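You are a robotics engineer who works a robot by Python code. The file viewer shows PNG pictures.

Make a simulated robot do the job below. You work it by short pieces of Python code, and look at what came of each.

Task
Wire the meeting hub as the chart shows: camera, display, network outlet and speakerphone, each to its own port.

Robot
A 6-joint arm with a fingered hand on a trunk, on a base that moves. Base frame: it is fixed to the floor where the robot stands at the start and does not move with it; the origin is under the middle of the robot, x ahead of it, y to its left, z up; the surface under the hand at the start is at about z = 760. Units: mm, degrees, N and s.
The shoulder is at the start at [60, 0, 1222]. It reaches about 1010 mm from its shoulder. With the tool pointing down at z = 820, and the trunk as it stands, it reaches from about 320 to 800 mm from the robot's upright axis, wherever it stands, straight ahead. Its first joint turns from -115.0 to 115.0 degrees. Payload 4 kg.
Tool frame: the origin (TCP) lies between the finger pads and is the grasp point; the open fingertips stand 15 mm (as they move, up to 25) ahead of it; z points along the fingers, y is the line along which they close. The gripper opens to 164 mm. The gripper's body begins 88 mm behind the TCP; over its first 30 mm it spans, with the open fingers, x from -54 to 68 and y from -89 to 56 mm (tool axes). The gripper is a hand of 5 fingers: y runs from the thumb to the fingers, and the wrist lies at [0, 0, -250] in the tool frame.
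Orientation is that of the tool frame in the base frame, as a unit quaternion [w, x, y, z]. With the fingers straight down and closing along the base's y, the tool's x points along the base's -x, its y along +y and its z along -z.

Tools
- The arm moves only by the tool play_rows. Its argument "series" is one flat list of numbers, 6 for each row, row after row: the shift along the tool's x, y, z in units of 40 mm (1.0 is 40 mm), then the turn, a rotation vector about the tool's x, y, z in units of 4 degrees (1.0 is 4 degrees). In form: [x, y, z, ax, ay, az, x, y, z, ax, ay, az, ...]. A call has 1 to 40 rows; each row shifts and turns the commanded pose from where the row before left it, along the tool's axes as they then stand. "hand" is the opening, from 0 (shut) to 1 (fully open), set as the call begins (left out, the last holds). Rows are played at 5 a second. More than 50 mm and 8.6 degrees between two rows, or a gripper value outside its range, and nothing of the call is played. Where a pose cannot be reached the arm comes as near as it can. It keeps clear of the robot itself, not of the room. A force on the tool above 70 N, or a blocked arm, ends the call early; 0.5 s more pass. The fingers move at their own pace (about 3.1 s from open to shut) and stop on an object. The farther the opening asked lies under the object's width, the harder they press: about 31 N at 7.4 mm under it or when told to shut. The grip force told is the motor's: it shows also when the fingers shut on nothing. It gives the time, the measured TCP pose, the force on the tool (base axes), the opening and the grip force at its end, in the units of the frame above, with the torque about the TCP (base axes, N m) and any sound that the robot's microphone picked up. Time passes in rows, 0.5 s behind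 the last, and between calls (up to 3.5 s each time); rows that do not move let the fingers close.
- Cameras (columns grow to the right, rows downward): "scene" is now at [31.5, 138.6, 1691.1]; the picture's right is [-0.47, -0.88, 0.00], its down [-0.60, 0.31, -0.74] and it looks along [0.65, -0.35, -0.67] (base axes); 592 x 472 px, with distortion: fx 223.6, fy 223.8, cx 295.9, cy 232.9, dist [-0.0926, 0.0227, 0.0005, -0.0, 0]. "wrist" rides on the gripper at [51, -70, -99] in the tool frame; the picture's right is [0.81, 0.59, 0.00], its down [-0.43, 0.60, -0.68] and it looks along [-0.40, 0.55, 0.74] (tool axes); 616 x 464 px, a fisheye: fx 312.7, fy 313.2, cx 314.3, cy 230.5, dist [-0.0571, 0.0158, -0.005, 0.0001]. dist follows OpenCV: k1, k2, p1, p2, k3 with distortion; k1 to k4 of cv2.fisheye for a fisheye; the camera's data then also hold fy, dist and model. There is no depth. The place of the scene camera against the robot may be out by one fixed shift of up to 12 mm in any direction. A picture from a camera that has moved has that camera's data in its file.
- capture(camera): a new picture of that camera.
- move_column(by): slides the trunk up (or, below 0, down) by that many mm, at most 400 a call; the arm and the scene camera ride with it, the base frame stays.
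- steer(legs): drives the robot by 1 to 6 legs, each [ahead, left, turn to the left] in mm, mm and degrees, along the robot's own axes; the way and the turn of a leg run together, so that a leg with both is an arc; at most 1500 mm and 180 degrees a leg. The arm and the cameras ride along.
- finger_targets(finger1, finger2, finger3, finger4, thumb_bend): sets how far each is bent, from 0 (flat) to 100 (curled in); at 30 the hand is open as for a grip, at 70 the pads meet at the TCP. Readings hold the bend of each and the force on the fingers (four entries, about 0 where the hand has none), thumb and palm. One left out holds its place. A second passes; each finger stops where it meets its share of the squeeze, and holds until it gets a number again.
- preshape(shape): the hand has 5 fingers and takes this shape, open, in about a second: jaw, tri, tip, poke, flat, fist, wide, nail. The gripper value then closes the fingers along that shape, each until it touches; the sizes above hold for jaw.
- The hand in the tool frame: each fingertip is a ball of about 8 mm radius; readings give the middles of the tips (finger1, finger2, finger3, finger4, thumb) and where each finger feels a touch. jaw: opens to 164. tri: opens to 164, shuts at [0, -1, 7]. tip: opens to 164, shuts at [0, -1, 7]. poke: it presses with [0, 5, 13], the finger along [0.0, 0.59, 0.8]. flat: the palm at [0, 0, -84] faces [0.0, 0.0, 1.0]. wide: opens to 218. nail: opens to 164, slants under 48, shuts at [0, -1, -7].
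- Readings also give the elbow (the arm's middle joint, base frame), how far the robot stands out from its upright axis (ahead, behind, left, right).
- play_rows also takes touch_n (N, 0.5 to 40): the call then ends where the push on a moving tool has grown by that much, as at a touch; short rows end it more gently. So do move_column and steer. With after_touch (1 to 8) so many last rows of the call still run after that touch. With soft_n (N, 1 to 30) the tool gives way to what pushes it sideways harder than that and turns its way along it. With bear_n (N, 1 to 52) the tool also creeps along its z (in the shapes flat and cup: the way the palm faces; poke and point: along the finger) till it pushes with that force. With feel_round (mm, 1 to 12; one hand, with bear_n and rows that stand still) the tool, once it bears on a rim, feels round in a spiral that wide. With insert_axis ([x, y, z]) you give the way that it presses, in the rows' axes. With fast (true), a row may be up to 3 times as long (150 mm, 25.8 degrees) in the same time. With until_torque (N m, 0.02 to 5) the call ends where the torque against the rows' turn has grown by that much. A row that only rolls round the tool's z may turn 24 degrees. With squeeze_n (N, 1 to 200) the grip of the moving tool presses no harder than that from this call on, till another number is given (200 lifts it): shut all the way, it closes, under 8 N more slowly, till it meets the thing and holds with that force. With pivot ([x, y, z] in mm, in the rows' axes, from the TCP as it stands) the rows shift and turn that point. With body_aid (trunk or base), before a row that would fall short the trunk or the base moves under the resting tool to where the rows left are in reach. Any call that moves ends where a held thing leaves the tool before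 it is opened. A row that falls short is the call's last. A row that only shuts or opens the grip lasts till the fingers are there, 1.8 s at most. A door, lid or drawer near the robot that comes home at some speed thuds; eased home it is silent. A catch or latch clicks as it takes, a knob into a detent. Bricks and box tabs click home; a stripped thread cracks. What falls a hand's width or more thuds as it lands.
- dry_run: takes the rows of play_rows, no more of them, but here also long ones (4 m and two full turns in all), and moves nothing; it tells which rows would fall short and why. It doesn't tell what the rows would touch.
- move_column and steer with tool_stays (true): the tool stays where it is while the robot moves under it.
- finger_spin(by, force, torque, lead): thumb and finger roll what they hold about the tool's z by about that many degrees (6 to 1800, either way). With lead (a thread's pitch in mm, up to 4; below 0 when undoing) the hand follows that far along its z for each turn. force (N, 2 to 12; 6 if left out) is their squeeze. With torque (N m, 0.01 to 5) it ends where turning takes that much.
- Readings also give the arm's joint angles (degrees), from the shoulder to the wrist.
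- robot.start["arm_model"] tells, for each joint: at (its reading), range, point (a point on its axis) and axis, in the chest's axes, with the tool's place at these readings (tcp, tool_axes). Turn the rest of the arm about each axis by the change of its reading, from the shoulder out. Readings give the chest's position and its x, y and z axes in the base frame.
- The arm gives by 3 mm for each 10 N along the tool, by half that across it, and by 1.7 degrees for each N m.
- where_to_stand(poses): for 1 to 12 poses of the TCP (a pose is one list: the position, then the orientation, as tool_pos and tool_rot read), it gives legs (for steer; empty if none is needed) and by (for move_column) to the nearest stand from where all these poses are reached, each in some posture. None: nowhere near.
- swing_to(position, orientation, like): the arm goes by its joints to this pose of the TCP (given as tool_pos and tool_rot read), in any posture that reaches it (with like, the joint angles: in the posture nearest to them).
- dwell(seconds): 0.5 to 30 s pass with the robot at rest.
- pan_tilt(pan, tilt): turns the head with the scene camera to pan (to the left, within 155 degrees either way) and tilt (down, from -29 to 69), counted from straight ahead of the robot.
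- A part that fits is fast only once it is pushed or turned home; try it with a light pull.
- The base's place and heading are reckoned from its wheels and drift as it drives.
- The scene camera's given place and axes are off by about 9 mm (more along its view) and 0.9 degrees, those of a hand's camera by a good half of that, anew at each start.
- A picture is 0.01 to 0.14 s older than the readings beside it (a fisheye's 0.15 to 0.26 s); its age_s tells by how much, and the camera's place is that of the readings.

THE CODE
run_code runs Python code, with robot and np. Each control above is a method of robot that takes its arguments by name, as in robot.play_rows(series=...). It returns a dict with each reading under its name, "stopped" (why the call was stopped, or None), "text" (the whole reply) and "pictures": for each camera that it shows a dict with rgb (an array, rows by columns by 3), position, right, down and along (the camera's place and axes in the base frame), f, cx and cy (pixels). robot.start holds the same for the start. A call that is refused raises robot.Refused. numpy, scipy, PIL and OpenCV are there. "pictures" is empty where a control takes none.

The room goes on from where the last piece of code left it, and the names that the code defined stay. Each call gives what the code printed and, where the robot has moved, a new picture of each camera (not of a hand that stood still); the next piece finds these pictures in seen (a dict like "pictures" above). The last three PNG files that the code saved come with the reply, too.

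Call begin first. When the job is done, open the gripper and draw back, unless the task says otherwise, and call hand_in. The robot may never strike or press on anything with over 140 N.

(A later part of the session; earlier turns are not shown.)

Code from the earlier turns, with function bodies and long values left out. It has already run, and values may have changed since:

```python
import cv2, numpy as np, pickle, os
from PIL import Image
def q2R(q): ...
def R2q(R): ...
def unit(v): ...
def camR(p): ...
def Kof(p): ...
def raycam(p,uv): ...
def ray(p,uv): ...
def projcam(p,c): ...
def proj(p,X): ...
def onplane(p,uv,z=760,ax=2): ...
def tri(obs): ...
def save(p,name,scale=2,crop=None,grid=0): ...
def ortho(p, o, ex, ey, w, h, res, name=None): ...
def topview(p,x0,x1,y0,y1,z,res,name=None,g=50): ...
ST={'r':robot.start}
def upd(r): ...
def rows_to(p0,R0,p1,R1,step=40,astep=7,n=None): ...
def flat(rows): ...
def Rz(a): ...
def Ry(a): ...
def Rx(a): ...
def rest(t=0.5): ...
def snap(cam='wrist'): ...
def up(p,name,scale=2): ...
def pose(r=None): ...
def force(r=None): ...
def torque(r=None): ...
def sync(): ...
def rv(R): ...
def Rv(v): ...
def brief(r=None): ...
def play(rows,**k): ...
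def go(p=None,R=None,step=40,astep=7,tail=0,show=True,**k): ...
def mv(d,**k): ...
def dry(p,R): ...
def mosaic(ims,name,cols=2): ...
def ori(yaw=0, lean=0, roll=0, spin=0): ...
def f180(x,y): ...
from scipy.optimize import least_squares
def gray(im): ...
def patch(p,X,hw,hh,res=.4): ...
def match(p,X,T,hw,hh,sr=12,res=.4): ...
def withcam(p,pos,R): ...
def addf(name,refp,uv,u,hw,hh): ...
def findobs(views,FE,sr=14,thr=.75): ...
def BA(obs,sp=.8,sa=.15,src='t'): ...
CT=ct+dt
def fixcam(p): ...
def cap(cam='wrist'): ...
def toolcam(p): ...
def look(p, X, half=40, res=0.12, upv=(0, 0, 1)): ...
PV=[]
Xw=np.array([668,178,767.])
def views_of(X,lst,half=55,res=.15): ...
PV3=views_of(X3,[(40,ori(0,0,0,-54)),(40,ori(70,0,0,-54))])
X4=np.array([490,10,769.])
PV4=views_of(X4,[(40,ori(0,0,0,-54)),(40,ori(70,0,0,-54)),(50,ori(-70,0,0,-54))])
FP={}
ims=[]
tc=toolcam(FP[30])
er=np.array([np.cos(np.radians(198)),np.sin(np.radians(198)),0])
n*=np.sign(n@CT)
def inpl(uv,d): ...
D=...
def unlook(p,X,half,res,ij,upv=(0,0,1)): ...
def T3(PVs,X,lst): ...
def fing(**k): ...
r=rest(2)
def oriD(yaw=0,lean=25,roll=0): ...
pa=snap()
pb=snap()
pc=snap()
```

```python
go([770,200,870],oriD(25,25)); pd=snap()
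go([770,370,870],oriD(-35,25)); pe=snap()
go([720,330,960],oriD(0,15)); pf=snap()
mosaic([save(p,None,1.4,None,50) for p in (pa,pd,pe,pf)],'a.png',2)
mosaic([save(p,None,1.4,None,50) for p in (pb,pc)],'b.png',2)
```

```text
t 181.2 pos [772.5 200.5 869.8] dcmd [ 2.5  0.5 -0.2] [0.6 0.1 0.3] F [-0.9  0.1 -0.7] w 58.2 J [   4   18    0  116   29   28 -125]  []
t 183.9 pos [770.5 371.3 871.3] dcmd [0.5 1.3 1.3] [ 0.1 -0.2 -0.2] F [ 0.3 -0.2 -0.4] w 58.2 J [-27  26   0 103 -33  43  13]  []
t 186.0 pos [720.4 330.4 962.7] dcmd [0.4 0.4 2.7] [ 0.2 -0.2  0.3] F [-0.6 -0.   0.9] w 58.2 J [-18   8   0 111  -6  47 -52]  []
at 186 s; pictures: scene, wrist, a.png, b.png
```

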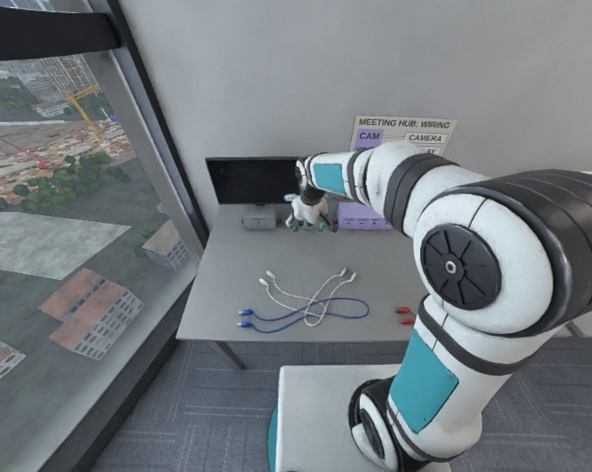

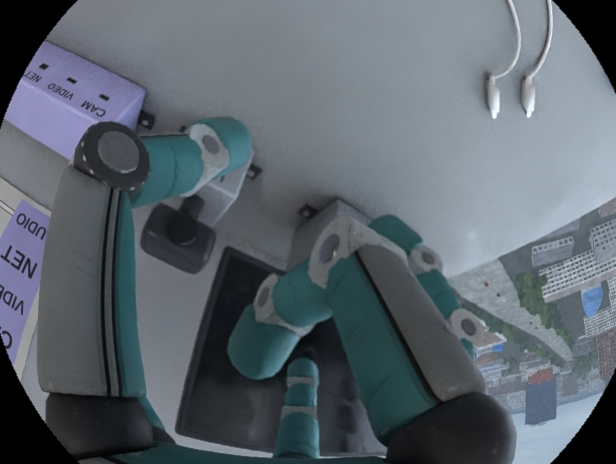

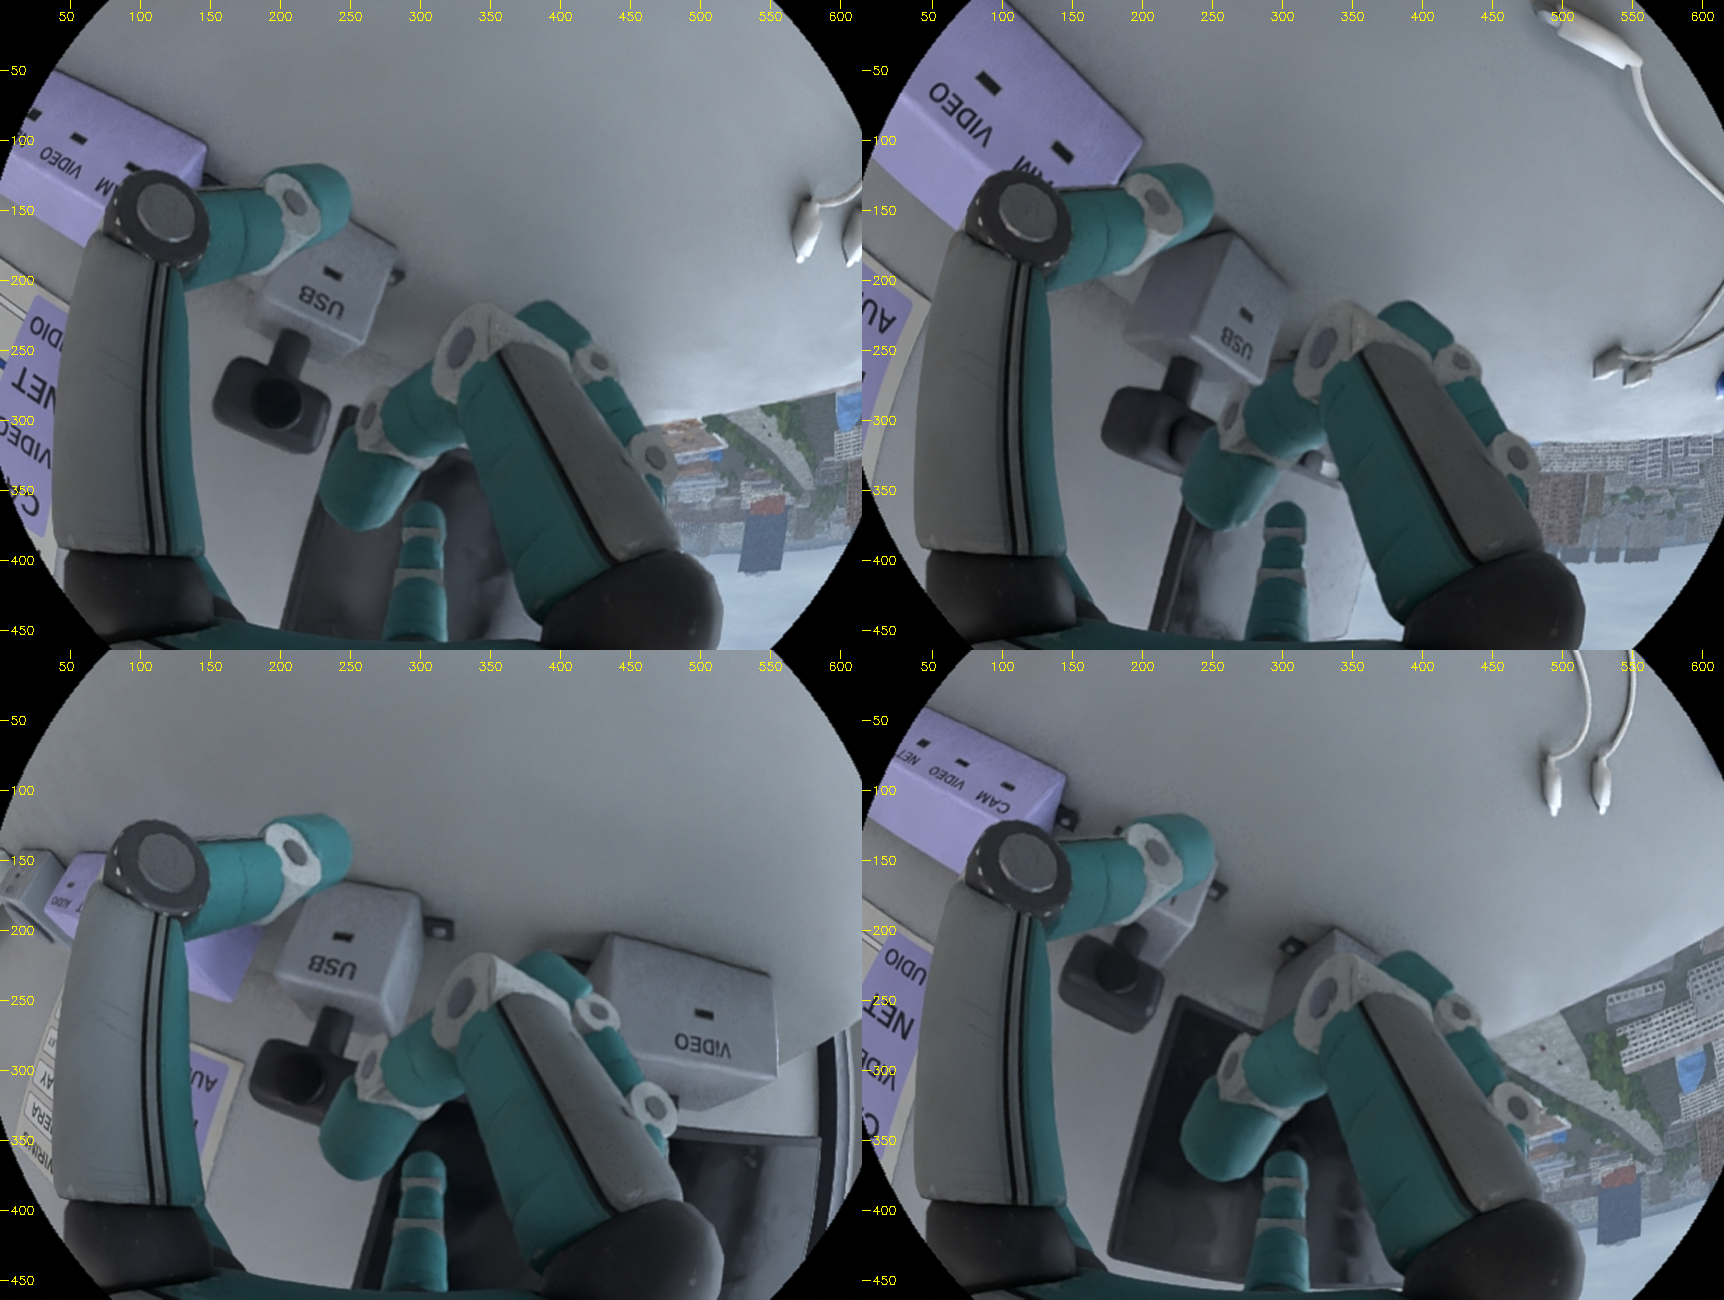

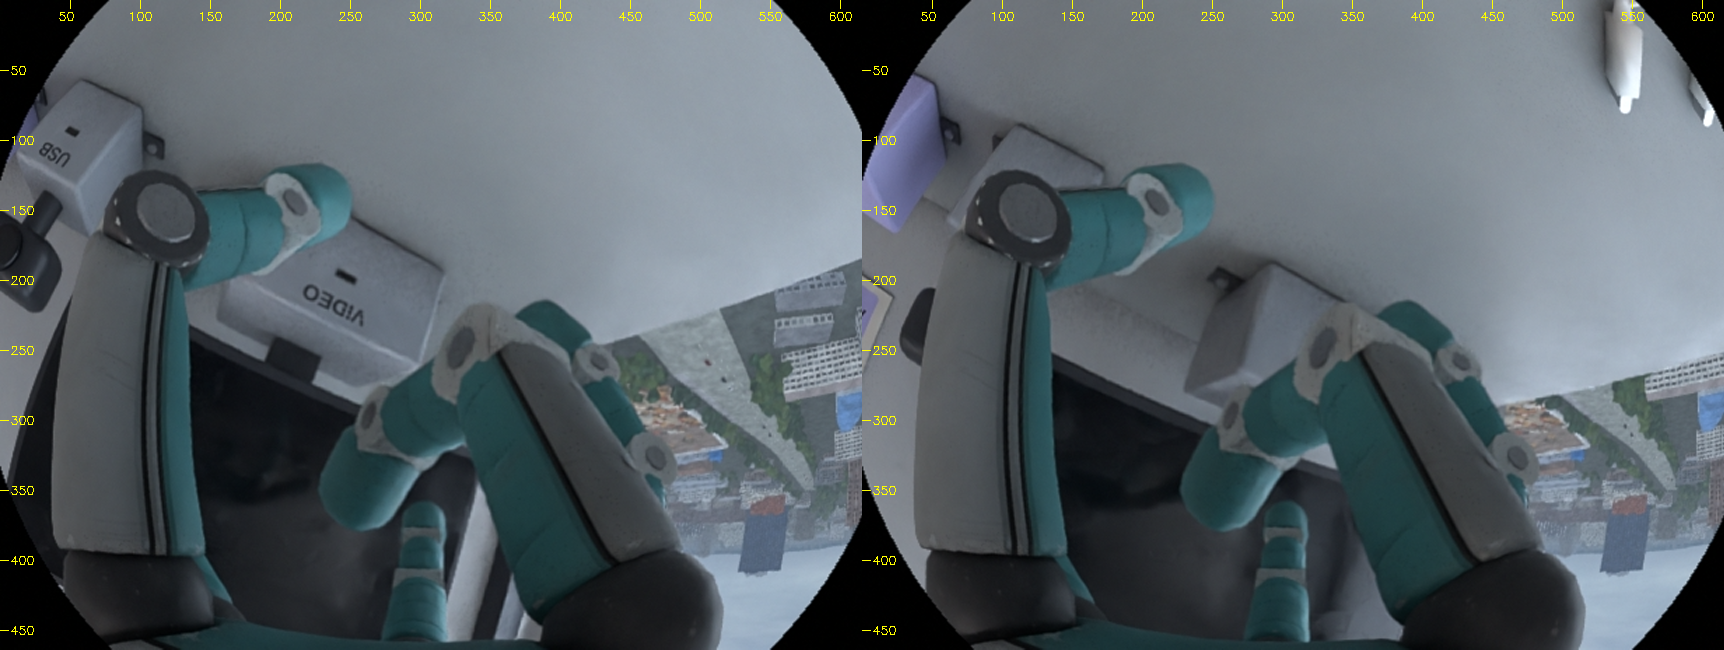

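```python
s=1.4
def g(x,y,c=0,r=0): return ((x-862*c+.5)/s-.5,(y-650*r+.5)/s-.5)
print('cam port',tri([(pa,g(332,273)),(pd,g(1246,315,1)),(pe,g(343,936,0,1)),(pb,g(72,131))]))
print('disp port',tri([(pb,g(345,275)),(pe,g(704,1013,0,1))]))
print('lens',tri([(pa,g(277,405)),(pe,g(297,1081,0,1)),(pf,g(1117,972,1,1))]))
print('screen corner br',tri([(pa,g(357,408)),(pf,g(1183,997,1,1))]))
print('screen neck',tri([(pb,g(313,385)),(pe,g(680,1125,0,1))]))
for u in (915,925,935):
    print(u,'edge',onplane(pb,[g(190,325),g(360,405),g(475,460)],u,0).round(0).tolist(),onplane(pe,[g(700,1128,0,1),g(820,1137,0,1)],u,0).round(0).tolist(),onplane(pc,[g(1055,348,1),g(1200,415,1)],u,0).round(0).tolist())
print('head',onplane(pa,[g(212,400),g(232,358),g(332,400),g(312,452)],905,0).round(0))
print('cam top',onplane(pe,[g(285,985,0,1),g(380,1003,0,1)],884,0).round(0),'disp top',onplane(pb,[g(235,280),g(418,362)],884,0).round(0))
```

```text
cam port (array([885.51, 298.96, 804.39]), [[0.3, 0.6], [0.0, -0.7], [0.1, 0.1], [-0.3, 0.0]])
disp port (array([881.35, 527.47, 806.54]), [[-0.2, 0.4], [0.1, -0.4]])
lens (array([896.67, 298.53, 894.34]), [[-0.3, 1.2], [0.3, -1.2], [-0.1, -0.1]])
screen corner br (array([936.55, 359.34, 867.02]), [[-1.7, 0.0], [1.5, -0.1]])
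screen neck (array([941.67, 546.6 , 864.77]), [[-0.1, 0.1], [0.0, -0.1]])
915 edge [[915.0, 450.0, 870.0], [915.0, 576.0, 871.0], [915.0, 679.0, 879.0]] [[915.0, 548.0, 871.0], [915.0, 679.0, 871.0]] [[915.0, 359.0, 866.0], [915.0, 457.0, 866.0]]
925 edge [[925.0, 449.0, 868.0], [925.0, 580.0, 868.0], [925.0, 686.0, 877.0]] [[925.0, 555.0, 869.0], [925.0, 690.0, 869.0]] [[925.0, 358.0, 864.0], [925.0, 460.0, 864.0]]
935 edge [[935.0, 448.0, 866.0], [935.0, 583.0, 866.0], [935.0, 693.0, 875.0]] [[935.0, 561.0, 867.0], [935.0, 701.0, 867.0]] [[935.0, 357.0, 862.0], [935.0, 463.0, 862.0]]
head [[905. 261. 906.]
 [905. 263. 877.]
 [905. 332. 875.]
 [905. 330. 911.]]
cam top [[884. 276. 845.]
 [884. 335. 842.]] disp top [[884. 467. 841.]
 [884. 594. 836.]]
at 186 s; pictures: none, as the robot has not moved
```

```python
lib6=r'''
from scipy.spatial import ConvexHull
from scipy.ndimage import map_coordinates, gaussian_filter
# plug frame: origin at centre of the body's front face, x toward the tip, y across the width, z across the thickness
DIM={'red':dict(L=30,W=21,T=11.,tl=9.5,tw=14,tt=4.5,bl=8,br=3),'white':dict(L=30,W=16,T=9.,tl=9.5,tw=12,tt=4.5,bl=8,br=3),'blue':dict(L=27,W=16,T=12.,tl=13,tw=11.7,tt=8,bl=8,br=3)}
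def boxv(x0,x1,w,t): return np.array([[x,y,z] for x in(x0,x1) for y in(-w/2,w/2) for z in(-t/2,t/2)])
BE=[(a,b) for a in range(8) for b in range(a+1,8) if bin(a^b).count('1')==1]
def plugR(yaw,pitch=0,roll=0): return Rz(yaw)@Ry(-pitch)@Rx(roll)
def viewer(p,X,half=35,res=.1,upv=(0,0,1)):
    X=np.array(X,float); a=unit(X-p['position']); r=unit(np.cross(a,upv)); d=np.cross(a,r); o=X-r*half-d*half*.75
    im=ortho(p,o,r,d,2*half,1.5*half,res)
    def fw(Y):
        Y=np.array(Y,float).reshape(-1,3)-p['position']; Y=Y*(((X-p['position'])@a)/(Y@a))[:,None]+p['position']-o
        return np.c_[Y@r,Y@d]/res
    def bw(ij): return proj(p,o+r*ij[0]*res+d*ij[1]*res)[0]
    return im,fw,bw
def drawbox(im,fw,cam,V,col):
    uv=fw(V); c=V.mean(0)
    for a,b in BE:
        vis=False
        for bit in (1,2,4):
            if (a^b)==bit: continue
            fc=V[[i for i in range(8) if (i&bit)==(a&bit)]].mean(0)
            if (fc-c)@(cam-fc)>0: vis=True
        if vis: cv2.line(im,tuple((uv[a]*16).astype(int).tolist()),tuple((uv[b]*16).astype(int).tolist()),col,1,cv2.LINE_AA,4)
def enh(im,g=1.6):
    m=np.median(im); return np.clip((im.astype(float)-m)*g+128,0,255).astype(np.uint8)
def overlay(p,o,R,d,half=32,res=.1,X=None,upv=(0,0,1),gain=1.3):
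    if X is None: X=o+R@[-12,0,0]
    im,fw,bw=viewer(p,X,half,res,upv); im=enh(im,gain)
    drawbox(im,fw,p['position'],o+boxv(-d['L'],0,d['W'],d['T'])@R.T,(0,255,0))
    drawbox(im,fw,p['position'],o+boxv(0,d['tl'],d['tw'],d['tt'])@R.T,(255,255,0))
    q=fw(o+R@[-d['L']-d['bl'],0,0])[0]; cv2.circle(im,(int(q[0]),int(q[1])),3,(0,255,255),-1)
    return im
def score_img(p,kind):
    im=p['rgb'].astype(np.float32)
    if kind=='red': return (im[...,0]-im[...,1]/2-im[...,2]/2)
    if kind=='blue': return (im[...,2]-im[...,0]/2-im[...,1]/2)
    return im.mean(2)
def silpts(p,o,R,d,n=7):
    V=o+boxv(-d['L'],0,d['W'],d['T'])@R.T; c=V.mean(0); out=[]
    for ei,(a,b) in enumerate(BE):
        vis=[]
        for bit in (1,2,4):
            if (a^b)==bit: continue
            fc=V[[i for i in range(8) if (i&bit)==(a&bit)]].mean(0); vis.append((fc-c)@(p['position']-fc)>0)
        if vis[0]!=vis[1]:
            m=n if (a^b)==4 else 4
            for t in np.linspace(.15,.85,m): out.append((a,b,t))
    return out
def edgeobs(p,o,R,d,kind,sr=4,mask=None):
    S=score_img(p,kind); V=o+boxv(-d['L'],0,d['W'],d['T'])@R.T; cc=proj(p,V.mean(0))[0]; out=[]
    for a,b,t in silpts(p,o,R,d):
        q=proj(p,[V[a]+(V[b]-V[a])*t,V[a]+(V[b]-V[a])*(t+.01)]); tg=unit(q[1]-q[0]); n=np.array([-tg[1],tg[0]]); q=q[0]
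        if n@(q-cc)<0: n=-n
        s=np.arange(-sr-1,sr+1.01,.1)
        pr=np.mean([map_coordinates(S,[q[1]+s*n[1]+k*tg[1],q[0]+s*n[0]+k*tg[0]],order=1) for k in(-1,0,1)],0)
        g=pr[:-20]-pr[20:]; g=gaussian_filter(g,4); i=np.argmax(g*(1-.3*(s[10:-10]/sr)**2))
        if g[i]<10 or i in(0,len(g)-1): continue
        e=q+s[i+10]*n
        if mask is not None and mask[int(np.clip(e[1],0,463)),int(np.clip(e[0],0,615))]: continue
        out.append((a,b,t,e,n,g[i]))
    return out
def fitplug(views,kind,model,x0,sig,srs=(8,4,2.5),mask=None,verbose=True):
    # model(x)->(o,R,dims); sig: prior sigmas
    x0=np.array(x0,float); x=x0.copy(); sig=np.array(sig,float)
    for sr in srs:
        o,R,d=model(x); ob=[edgeobs(p,o,R,d,kind,sr,mask) for p in views]
        def res(x):
            o,R,d=model(x); V=o+boxv(-d['L'],0,d['W'],d['T'])@R.T; r=[]
            for p,os_ in zip(views,ob):
                if not os_: continue
                q=proj(p,[V[a]+(V[b]-V[a])*t for a,b,t,_,_,_ in os_])
                r.append(np.sum((q-np.array([w[3] for w in os_]))*np.array([w[4] for w in os_]),1)/.4)
            return np.concatenate(r+[(x-x0)/sig])
        s=least_squares(res,x,loss='cauchy',f_scale=max(1,sr/2)); x=s.x
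    if verbose: print('n',[len(b) for b in ob],'med px',round(np.median(abs(s.fun[:-len(x)]))*.4,2),'x',x,'sd',np.sqrt(np.diag(np.linalg.pinv(s.jac.T@s.jac))))
    return x
'''
open('lib6.py','w').write(lib6); exec(lib6)
def mod_dims(kind,roll0=90):
    def m(x):
        d=dict(DIM[kind]); d['L'],d['W'],d['T']=x[6:9]
        return np.array(x[:3]),plugR(x[3],x[4],roll0+x[5]),d
    return m
m=mod_dims('red')
xs=[]
for x0 in ([509,25,772,88,0,0,30,21,11],[470,24,772,88,0,0,30,21,11]):
    x=fitplug(PV4,'red',m,x0,[10,10,3,10,2,3,3,3,3]); xs.append(x)
mosaic([overlay(p,*m(x)) for x in xs for p in PV4],'a.png',3)
```

```text
n [29, 28, 25] med px 0.26 x [506.36  23.04 772.28  91.05  -1.69   1.74  27.97  19.22  10.72] sd [0.11 0.1  0.17 0.34 0.64 0.93 0.13 0.31 0.2 ]
n [29, 27, 28] med px 0.29 x [466.69  22.26 773.63  91.89   0.53  -0.47  27.82  20.99  10.69] sd [0.09 0.08 0.23 0.31 0.47 0.28 0.13 0.45 0.1 ]
at 186 s; pictures: a.png
```

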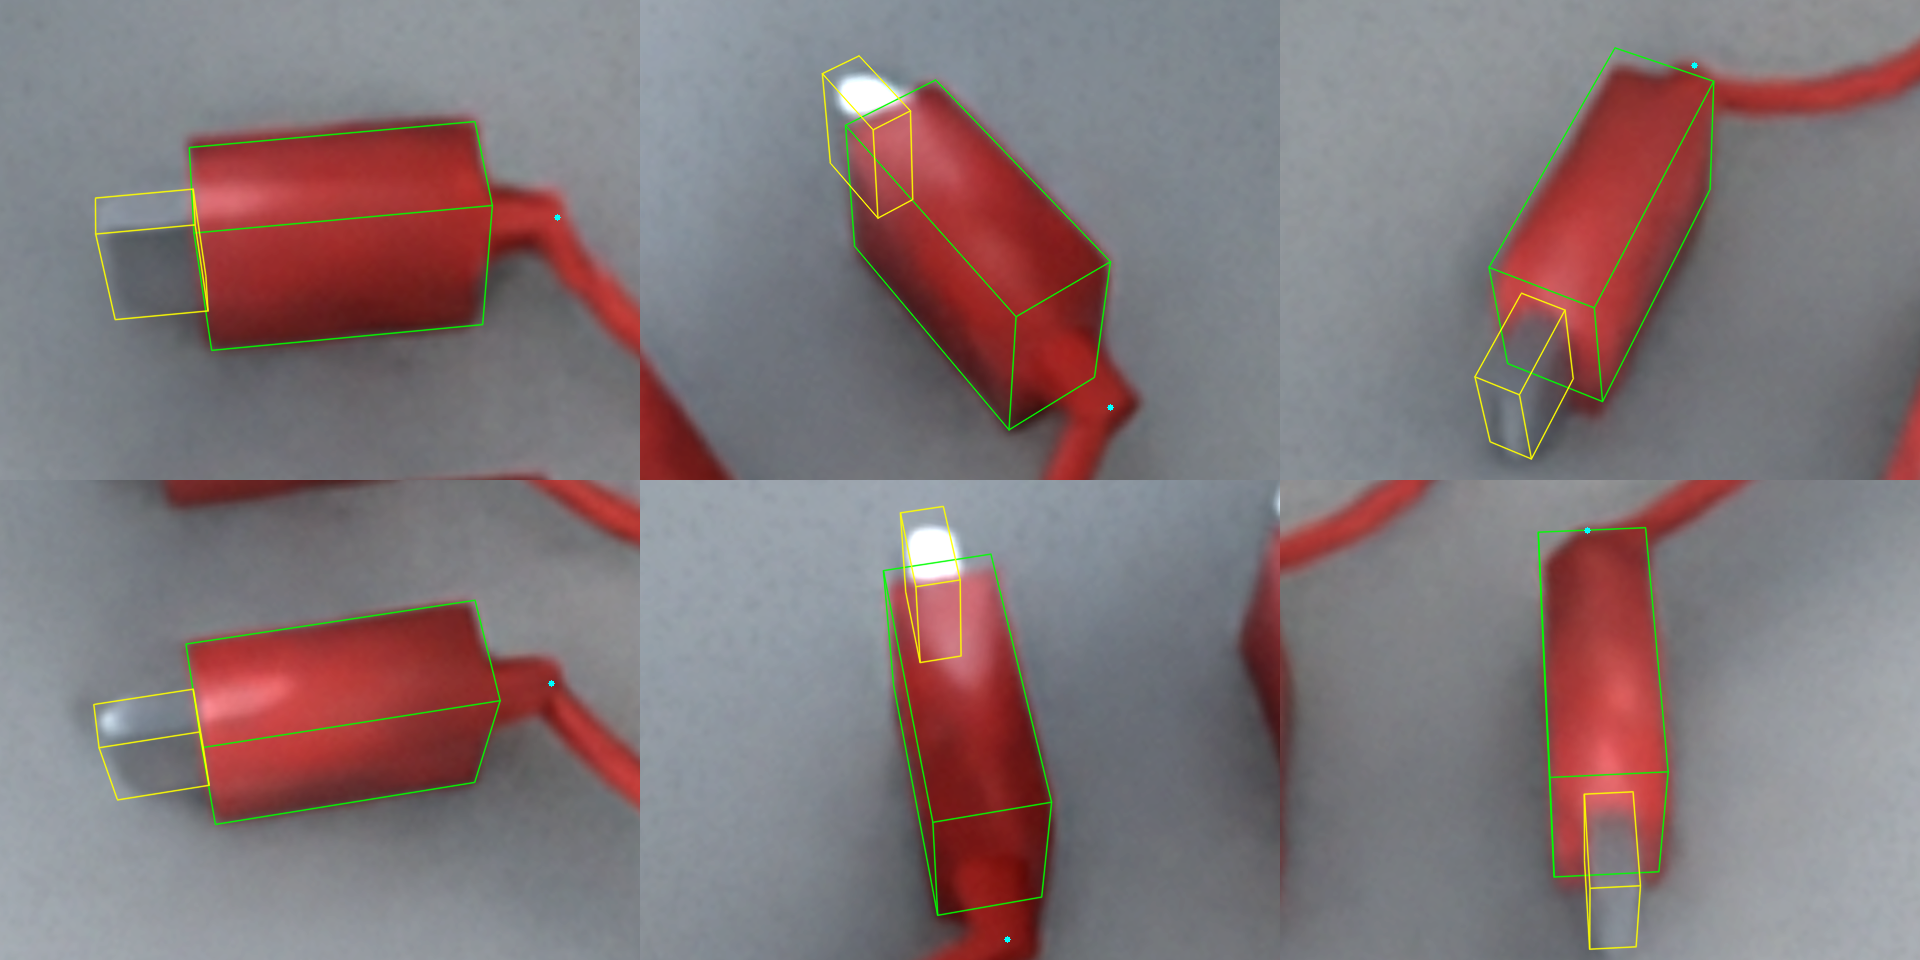

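```python
lib7=r'''
def fitmulti(views,kind,model,x0,sig,nplug=1,srs=(8,4,2.5,2),mask=None,sv=.6,verbose=True):
    # model(x)-> list of (o,R,d); each view gets its own small shift
    nv=len(views); n=len(x0); x0=np.r_[np.array(x0,float),np.zeros(3*nv)]; sig=np.r_[np.array(sig,float),np.full(3*nv,sv)]; x=x0.copy()
    def cams(x): return [dict(p,position=p['position']+x[n+3*i:n+3*i+3]) for i,p in enumerate(views)]
    for sr in srs:
        ob=[[edgeobs(p,o,R,d,kind,sr,mask) for p in cams(x)] for o,R,d in model(x[:n])]
        def res(x):
            r=[]; cs=cams(x)
            for (o,R,d),obp in zip(model(x[:n]),ob):
                V=o+boxv(-d['L'],0,d['W'],d['T'])@R.T
                for p,os_ in zip(cs,obp):
                    if not os_: continue
                    q=proj(p,[V[w[0]]+(V[w[1]]-V[w[0]])*w[2] for w in os_])
                    e=np.sum((q-np.array([w[3] for w in os_]))*np.array([w[4] for w in os_]),1)/.4
                    c=max(1.2,sr/2); r.append(np.sign(e)*c*np.sqrt(np.log1p((e/c)**2)))
            return np.concatenate(r+[(x-x0)/sig])
        s=least_squares(res,x); x=s.x
    if verbose: print('n',[[len(b) for b in a] for a in ob],'med px',round(np.median(abs(s.fun[:-len(x)]))*.4,2),'\n x',x[:n],'\n sd',np.sqrt(np.diag(np.linalg.pinv(s.jac.T@s.jac)))[:n])
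    return x[:n],cams(x)
'''
open('lib7.py','w').write(lib7); exec(lib7)
def m2(kind):
    def m(x):
        d=dict(DIM[kind]); d['L'],d['W'],d['T']=x[7:10]; z=x[6]+d['W']/2
        return [(np.array([x[0],x[1],z]),plugR(x[2],0,90),d),(np.array([x[3],x[4],z]),plugR(x[5],0,90),d)]
    return m
sg=[10,10,10,10,10,10,2,3,3,3]
xr,cr=fitmulti(PV4,'red',m2('red'),[506,23,91,466.7,22,92,762,28,20,11],sg)
xw,cw=fitmulti(PV,'white',m2('white'),[674,183,-33,640,160,-33,762,28,16,9],sg,srs=(12,8,4,2.5,2))
mosaic([overlay(p,*a) for a in m2('red')(xr) for p in cr],'a.png',3)
mosaic([overlay(p,*a) for a in m2('white')(xw) for p in cw],'b.png',3)
def Gt(r): return np.array([-0.309*r*np.cos(np.radians(162)),-0.309*r*np.sin(np.radians(162)),7.])
def tipsW():
    p,R=pose(); return p+np.array(ST['r']['fingertips'])@R.T
def goG(X,yaw=0,lean=30,roll=0,r=17,**k):
    R=oriD(yaw,lean,roll); return go(np.array(X,float)-R@Gt(r),R,**k)
goG([760,40,860],0,30,r=39)
goG([760,40,778],0,30,r=39)
r=mv([0,0,-14],step=.7,touch_n=1.5); r=rest(1); brief(); print(tipsW(),r['finger forces'])
mv([0,0,10])
```

```text
n [[29, 28, 27], [28, 27, 26]] med px 0.1 
 x [506.49  23.45  91.61 466.94  22.32  91.58 761.53  27.85  20.41  10.85] 
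 sd [0.46 0.36 0.23 0.37 0.36 0.18 0.75 0.15 0.18 0.07]
n [[28, 28, 26], [24, 22, 16]] med px 0.25 
 x [674.62 182.39 -35.15 645.7  154.29 -36.15 761.74  28.02  15.2    8.6 ] 
 sd [0.44 0.36 0.28 0.39 0.4  0.37 0.63 0.15 0.18 0.09]
t 188.9 pos [768.   38.3 869.9] dcmd [ 1.1 -1.7 -2.2] [0.3 0.1 0.2] F [0.3 0.2 0.6] w 58.2 J [  19   17    0  118   32   19 -120]  []
t 190.0 pos [769.   41.4 790.6] dcmd [2.1 1.4 0.5] [0.3 0.2 0.2] F [1.  0.1 0.2] w 58.3 J [  19   27    0  118   58   12 -147]  []
t 193.0 pos [768.6  41.  781.9] dcmd [0. 0. 0.] [0. 0. 0.] F [-0.8  0.5 -0.1] w 58.3 J [  19   28    0  119   63   11 -152] STOP: stopped in row 13: the force on the tool changed by as much as was asked; the commanded pose now lies on the row's line, as far along as the tool got []
t 194.0 pos [768.6  40.9 781.9] dcmd [ 0.  -0.1  0. ] [ 0.1 -0.1  0. ] F [-0.  -0.   0.5] w 58.2 J [  19   28    0  119   63   11 -152]  []
[[763.79  41.89 832.89]
 [762.09  78.34 770.23]
 [845.56 109.45 839.08]
 [844.87 -27.52 838.66]
 [761.76   4.75 770.04]] [0.0, 0.1, 0.0, 0.1, 0.3, 0.0]
t 194.6 pos [768.   41.7 793.2] dcmd [-0.7  0.7  1.3] [ 0.1 -0.1  0. ] F [0.5 1.1 0.4] w 58.6 J [  19   26    0  119   58   12 -146]  []
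at 195 s; pictures: scene, wrist, a.png, b.png
```

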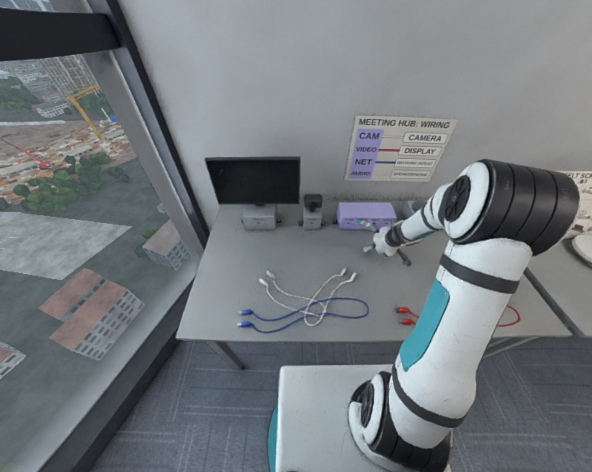

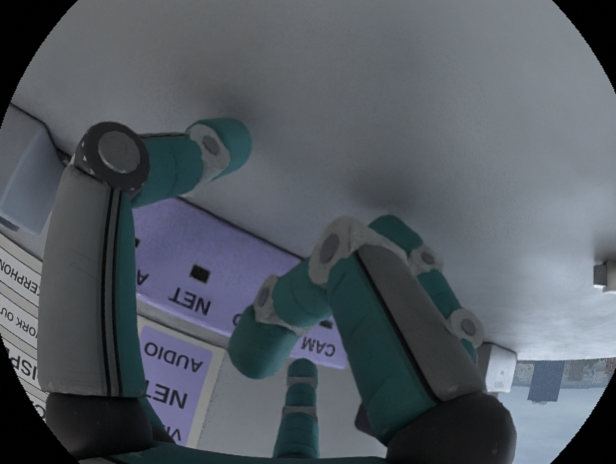

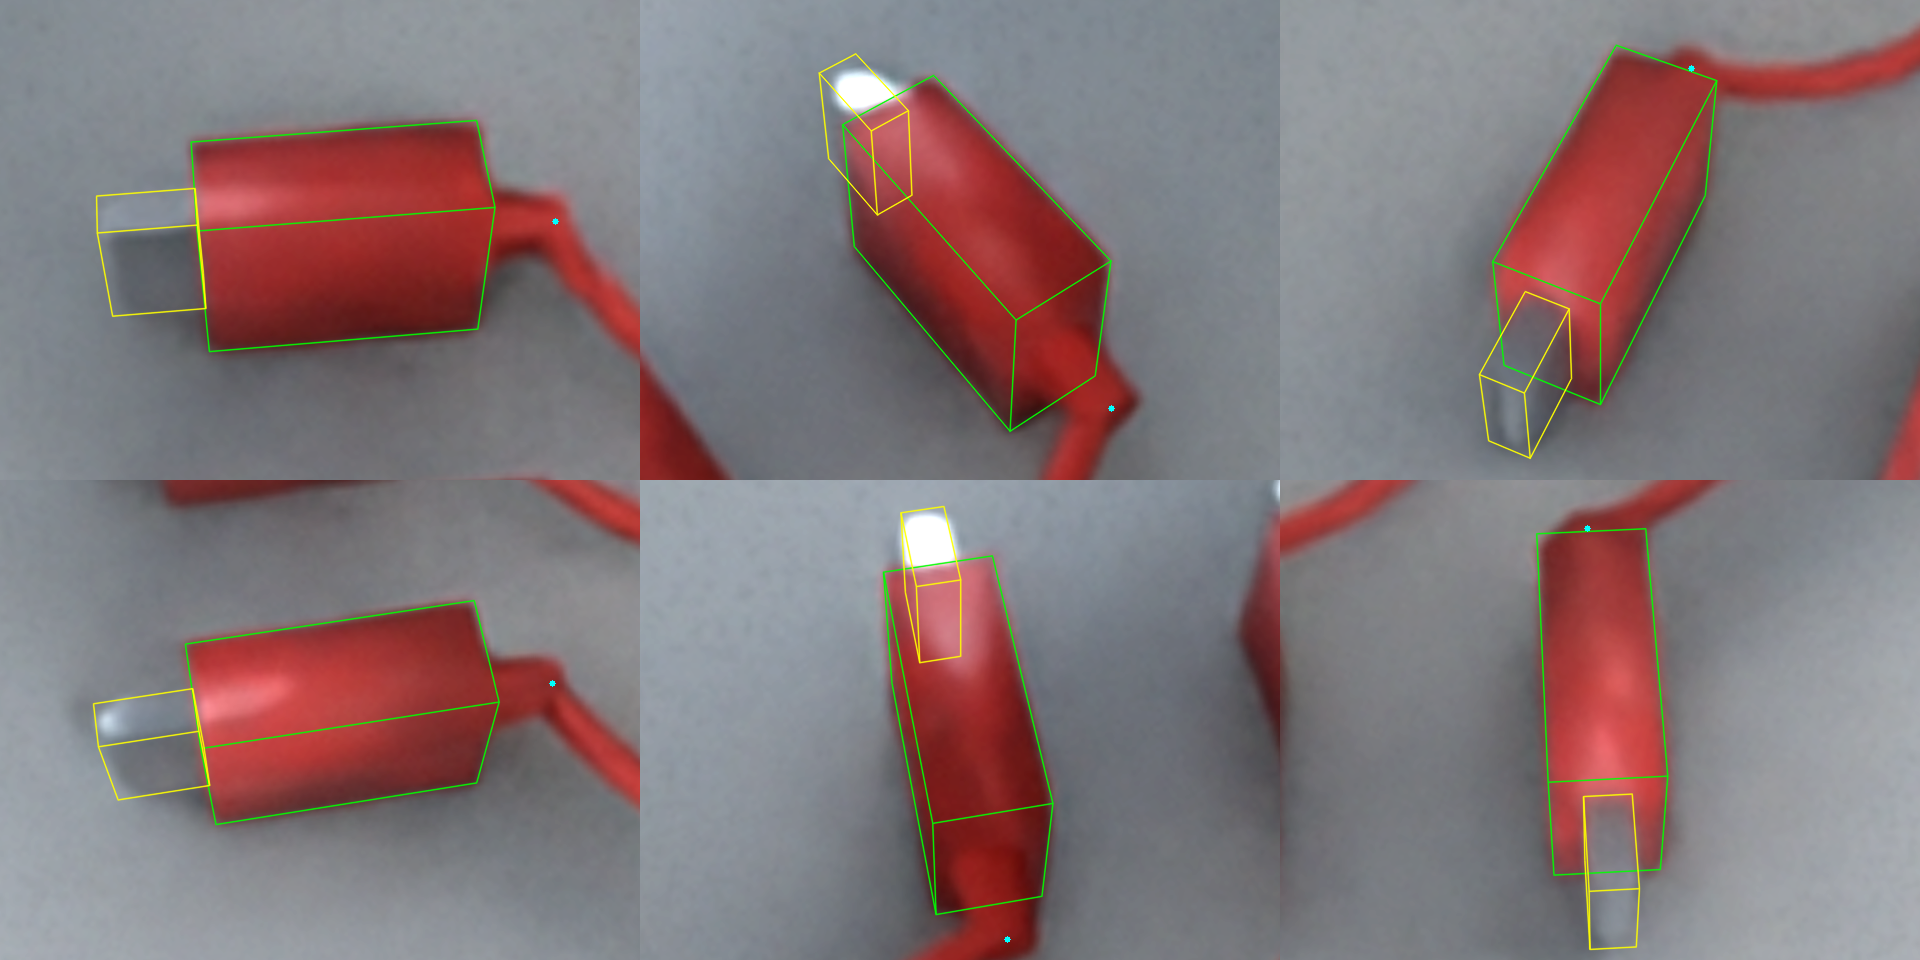

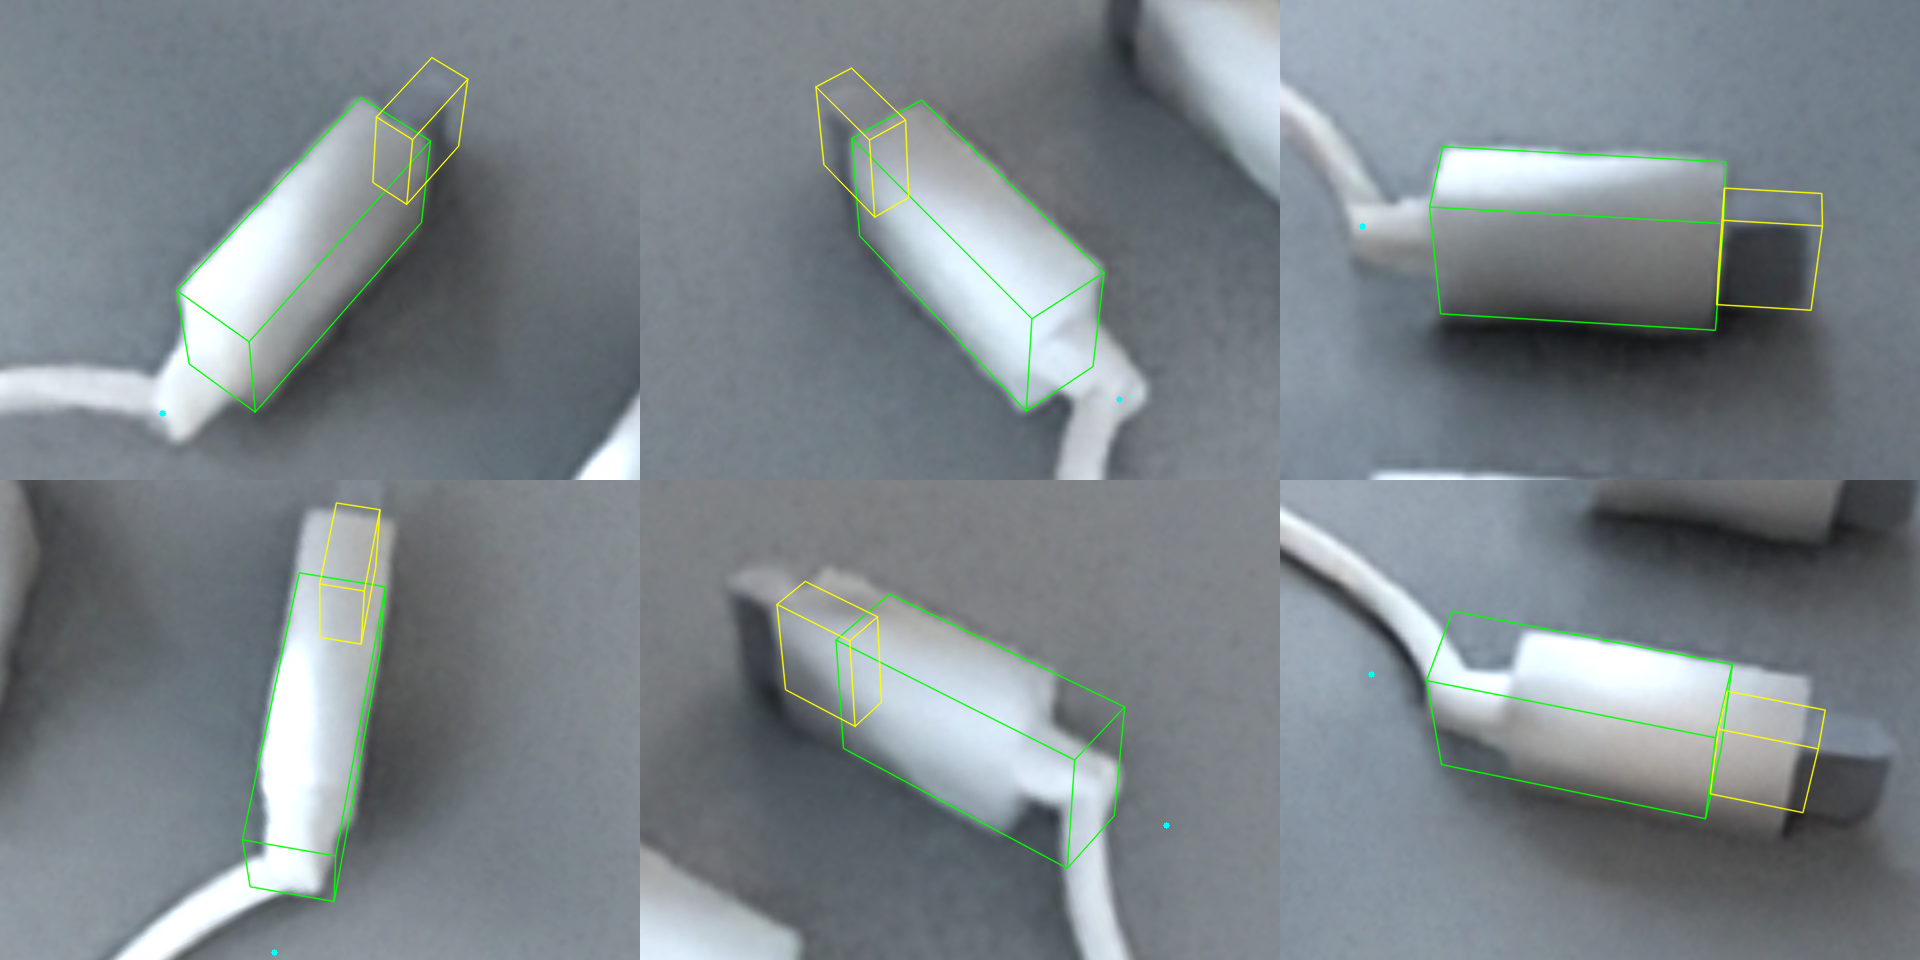

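```python
xw,cw=fitmulti(PV,'white',m2('white'),[674.6,182.4,-35,651.5,150,-36,762,28,16,9],sg,srs=(4,2.5,2))
xb,cb=fitmulti(PV3,'blue',m2('blue'),[510,546,95,471,548,95,762,28,16,12],[10,10,10,10,10,10,.3,3,3,3],srs=(12,8,4,2.5,2))
mosaic([overlay(p,*a) for a in m2('blue')(xb) for p in cb],'a.png',2)
goG([720,60,860],0,30,r=39)
r=upd(robot.move_column(by=-80,tool_stays=True)); rest(); brief(); print(r['chest position'],r['stands out'])
for b in (62,66,70,74):
    r=fing(finger2=b,thumb_bend=b); r=rest(1); print(b,r['fingertips'][1],r['fingertips'][4],r['bend'],r['finger forces'],r['gripper_force'],r['grip_width'])
r=fing(finger2=58,thumb_bend=58)
print(onplane(seen['scene'],[(278,366),(380,366)],921) if False else '')
```

```text
n [[28, 28, 25], [27, 27, 25]] med px 0.19 
 x [674.63 182.24 -35.24 652.08 149.89 -35.01 761.71  28.01  15.1    8.72] 
 sd [0.44 0.36 0.28 0.39 0.39 0.24 0.63 0.14 0.17 0.08]
n [[27, 28], [28, 27]] med px 0.13 
 x [503.62 545.69  94.99 464.15 542.51  94.11 761.96  27.48  13.68  11.66] 
 sd [0.5  0.46 0.36 0.45 0.45 0.26 0.29 0.13 0.19 0.1 ]
t 195.8 pos [723.6  60.2 873.7] dcmd [-3.3  0.2  1.6] [ 0.2 -0.4 -0.4] F [-0.1  0.2 -0.6] w 58.2 J [  18   11    0  127   35   16 -122]  []
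t 198.2 pos [726.   61.7 873.8] dcmd [-1.   1.7  1.7] [ 0.2 -0.4 -0.4] F [-0.  -0.1  0.2] w 58.2 J [  18    2    0  123   21   27 -106]  []
[192.5, 152.4, 941.9] [663.0, 336.0, 311.0, 308.0]
62 [15.1, 19.6, 6.6] [0.2, -24.4, 7.4] [100.0, 62.0, 1.0, 3.0, 62.0] [0.1, 0.0, 0.1, 0.0, 0.1, 0.1] 0.0 50.4
66 [10.1, 12.3, 5.9] [-0.5, -15.7, 7.6] [100.0, 66.0, 1.0, 3.0, 66.0] [0.1, 0.1, 0.0, 0.0, 0.0, 0.0] 0.0 46.6
70 [5.6, 6.6, 6.5] [-0.2, -8.3, 7.4] [100.0, 70.0, 1.0, 3.0, 70.0] [0.1, 0.0, 0.0, 0.1, 0.1, 0.1] 0.1 44.3
74 [3.0, 5.9, 4.9] [0.0, -5.3, 3.3] [100.0, 71.0, 1.0, 3.0, 69.0] [0.0, 0.1, 0.0, 0.0, 0.0, 0.0] 0.0 41.3
at 207 s; pictures: scene, wrist, a.png
```

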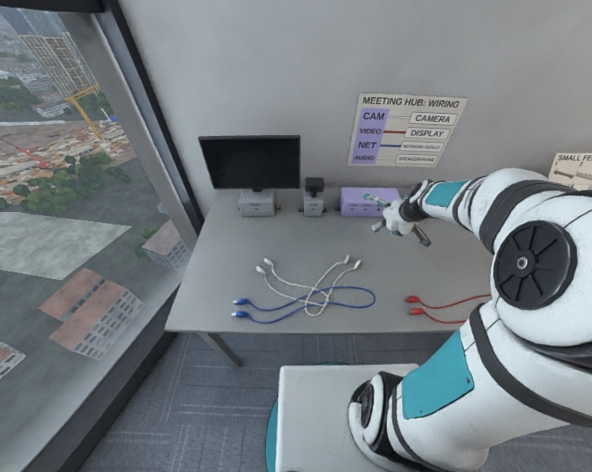

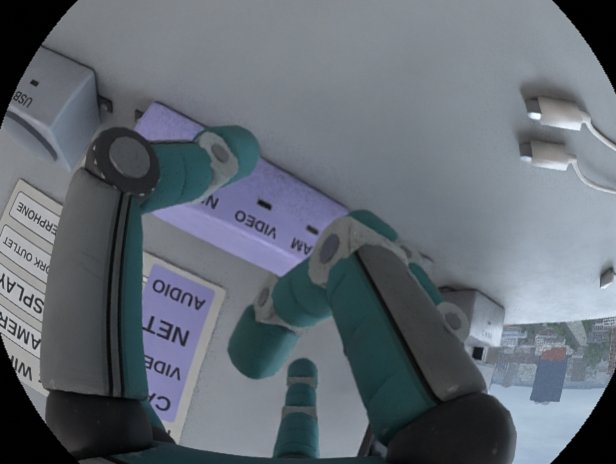

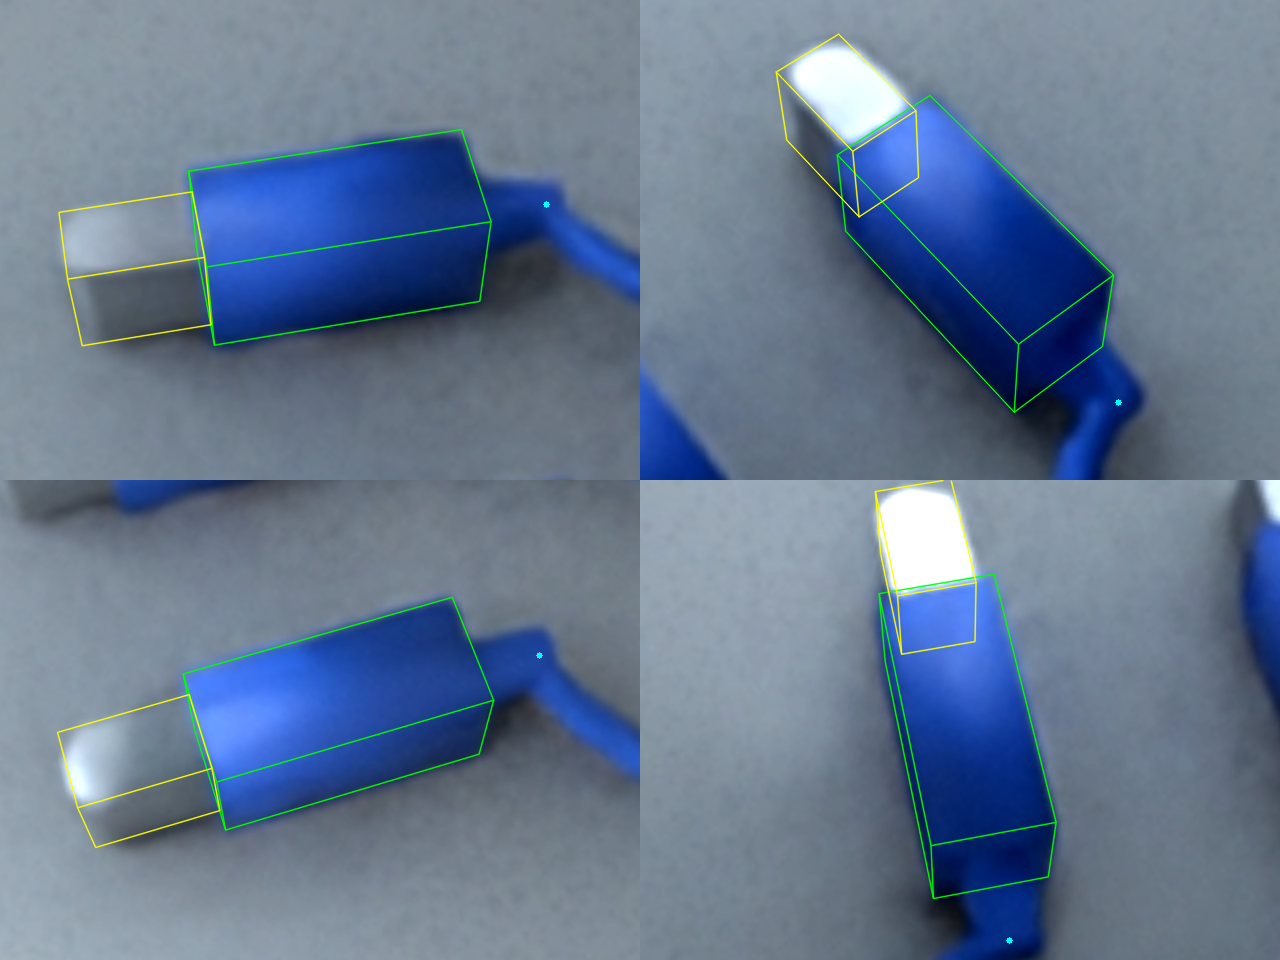

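```python
DIM['red'].update(L=27.9,W=20.4,T=10.85,tl=9.3); DIM['white'].update(L=28,W=15.1,T=8.7,tl=9); DIM['blue'].update(L=27.6,W=13.8,T=11.7,tl=12.7)
ZT=762.0
def resync(n=1):
    # move the bookkept command onto the recent mean of the readings
    pass
fing(finger2=63,thumb_bend=63)
Xg=np.array([506.9,8.5,774])
R=oriD(-88.4,15)
print(dry(Xg+[0,0,60],R))
goG([600,20,870],-45,15)
goG(Xg+[0,0,50],-88.4,15,r=13.5)
print(dry(Xg-R@Gt(13.5),R))
p=snap()
o,Rp,d=m2('red')(xr)[0]
Image.fromarray(overlay(p,o,Rp,d,50,.12)).save('a.png')
```

```text
every row is in reach

t 210.4 pos [601.8  18.3 880. ] dcmd [-0.5  0.6  1.9] [-0.1 -0.4 -0.3] F [ 0.3 -0.9 -0.2] w 49.4 J [ 20  -7   0 128  -9  45 -42]  []
t 212.3 pos [505.4   9.5 832.9] dcmd [-1.6  3.2  1.1] [-0.2 -0.4 -0.2] F [ 0.1 -0.2 -0.2] w 49.4 J [ 22 -11   0 140 -19  46   7]  []
every row is in reach
at 213 s; pictures: scene, wrist, a.png
```

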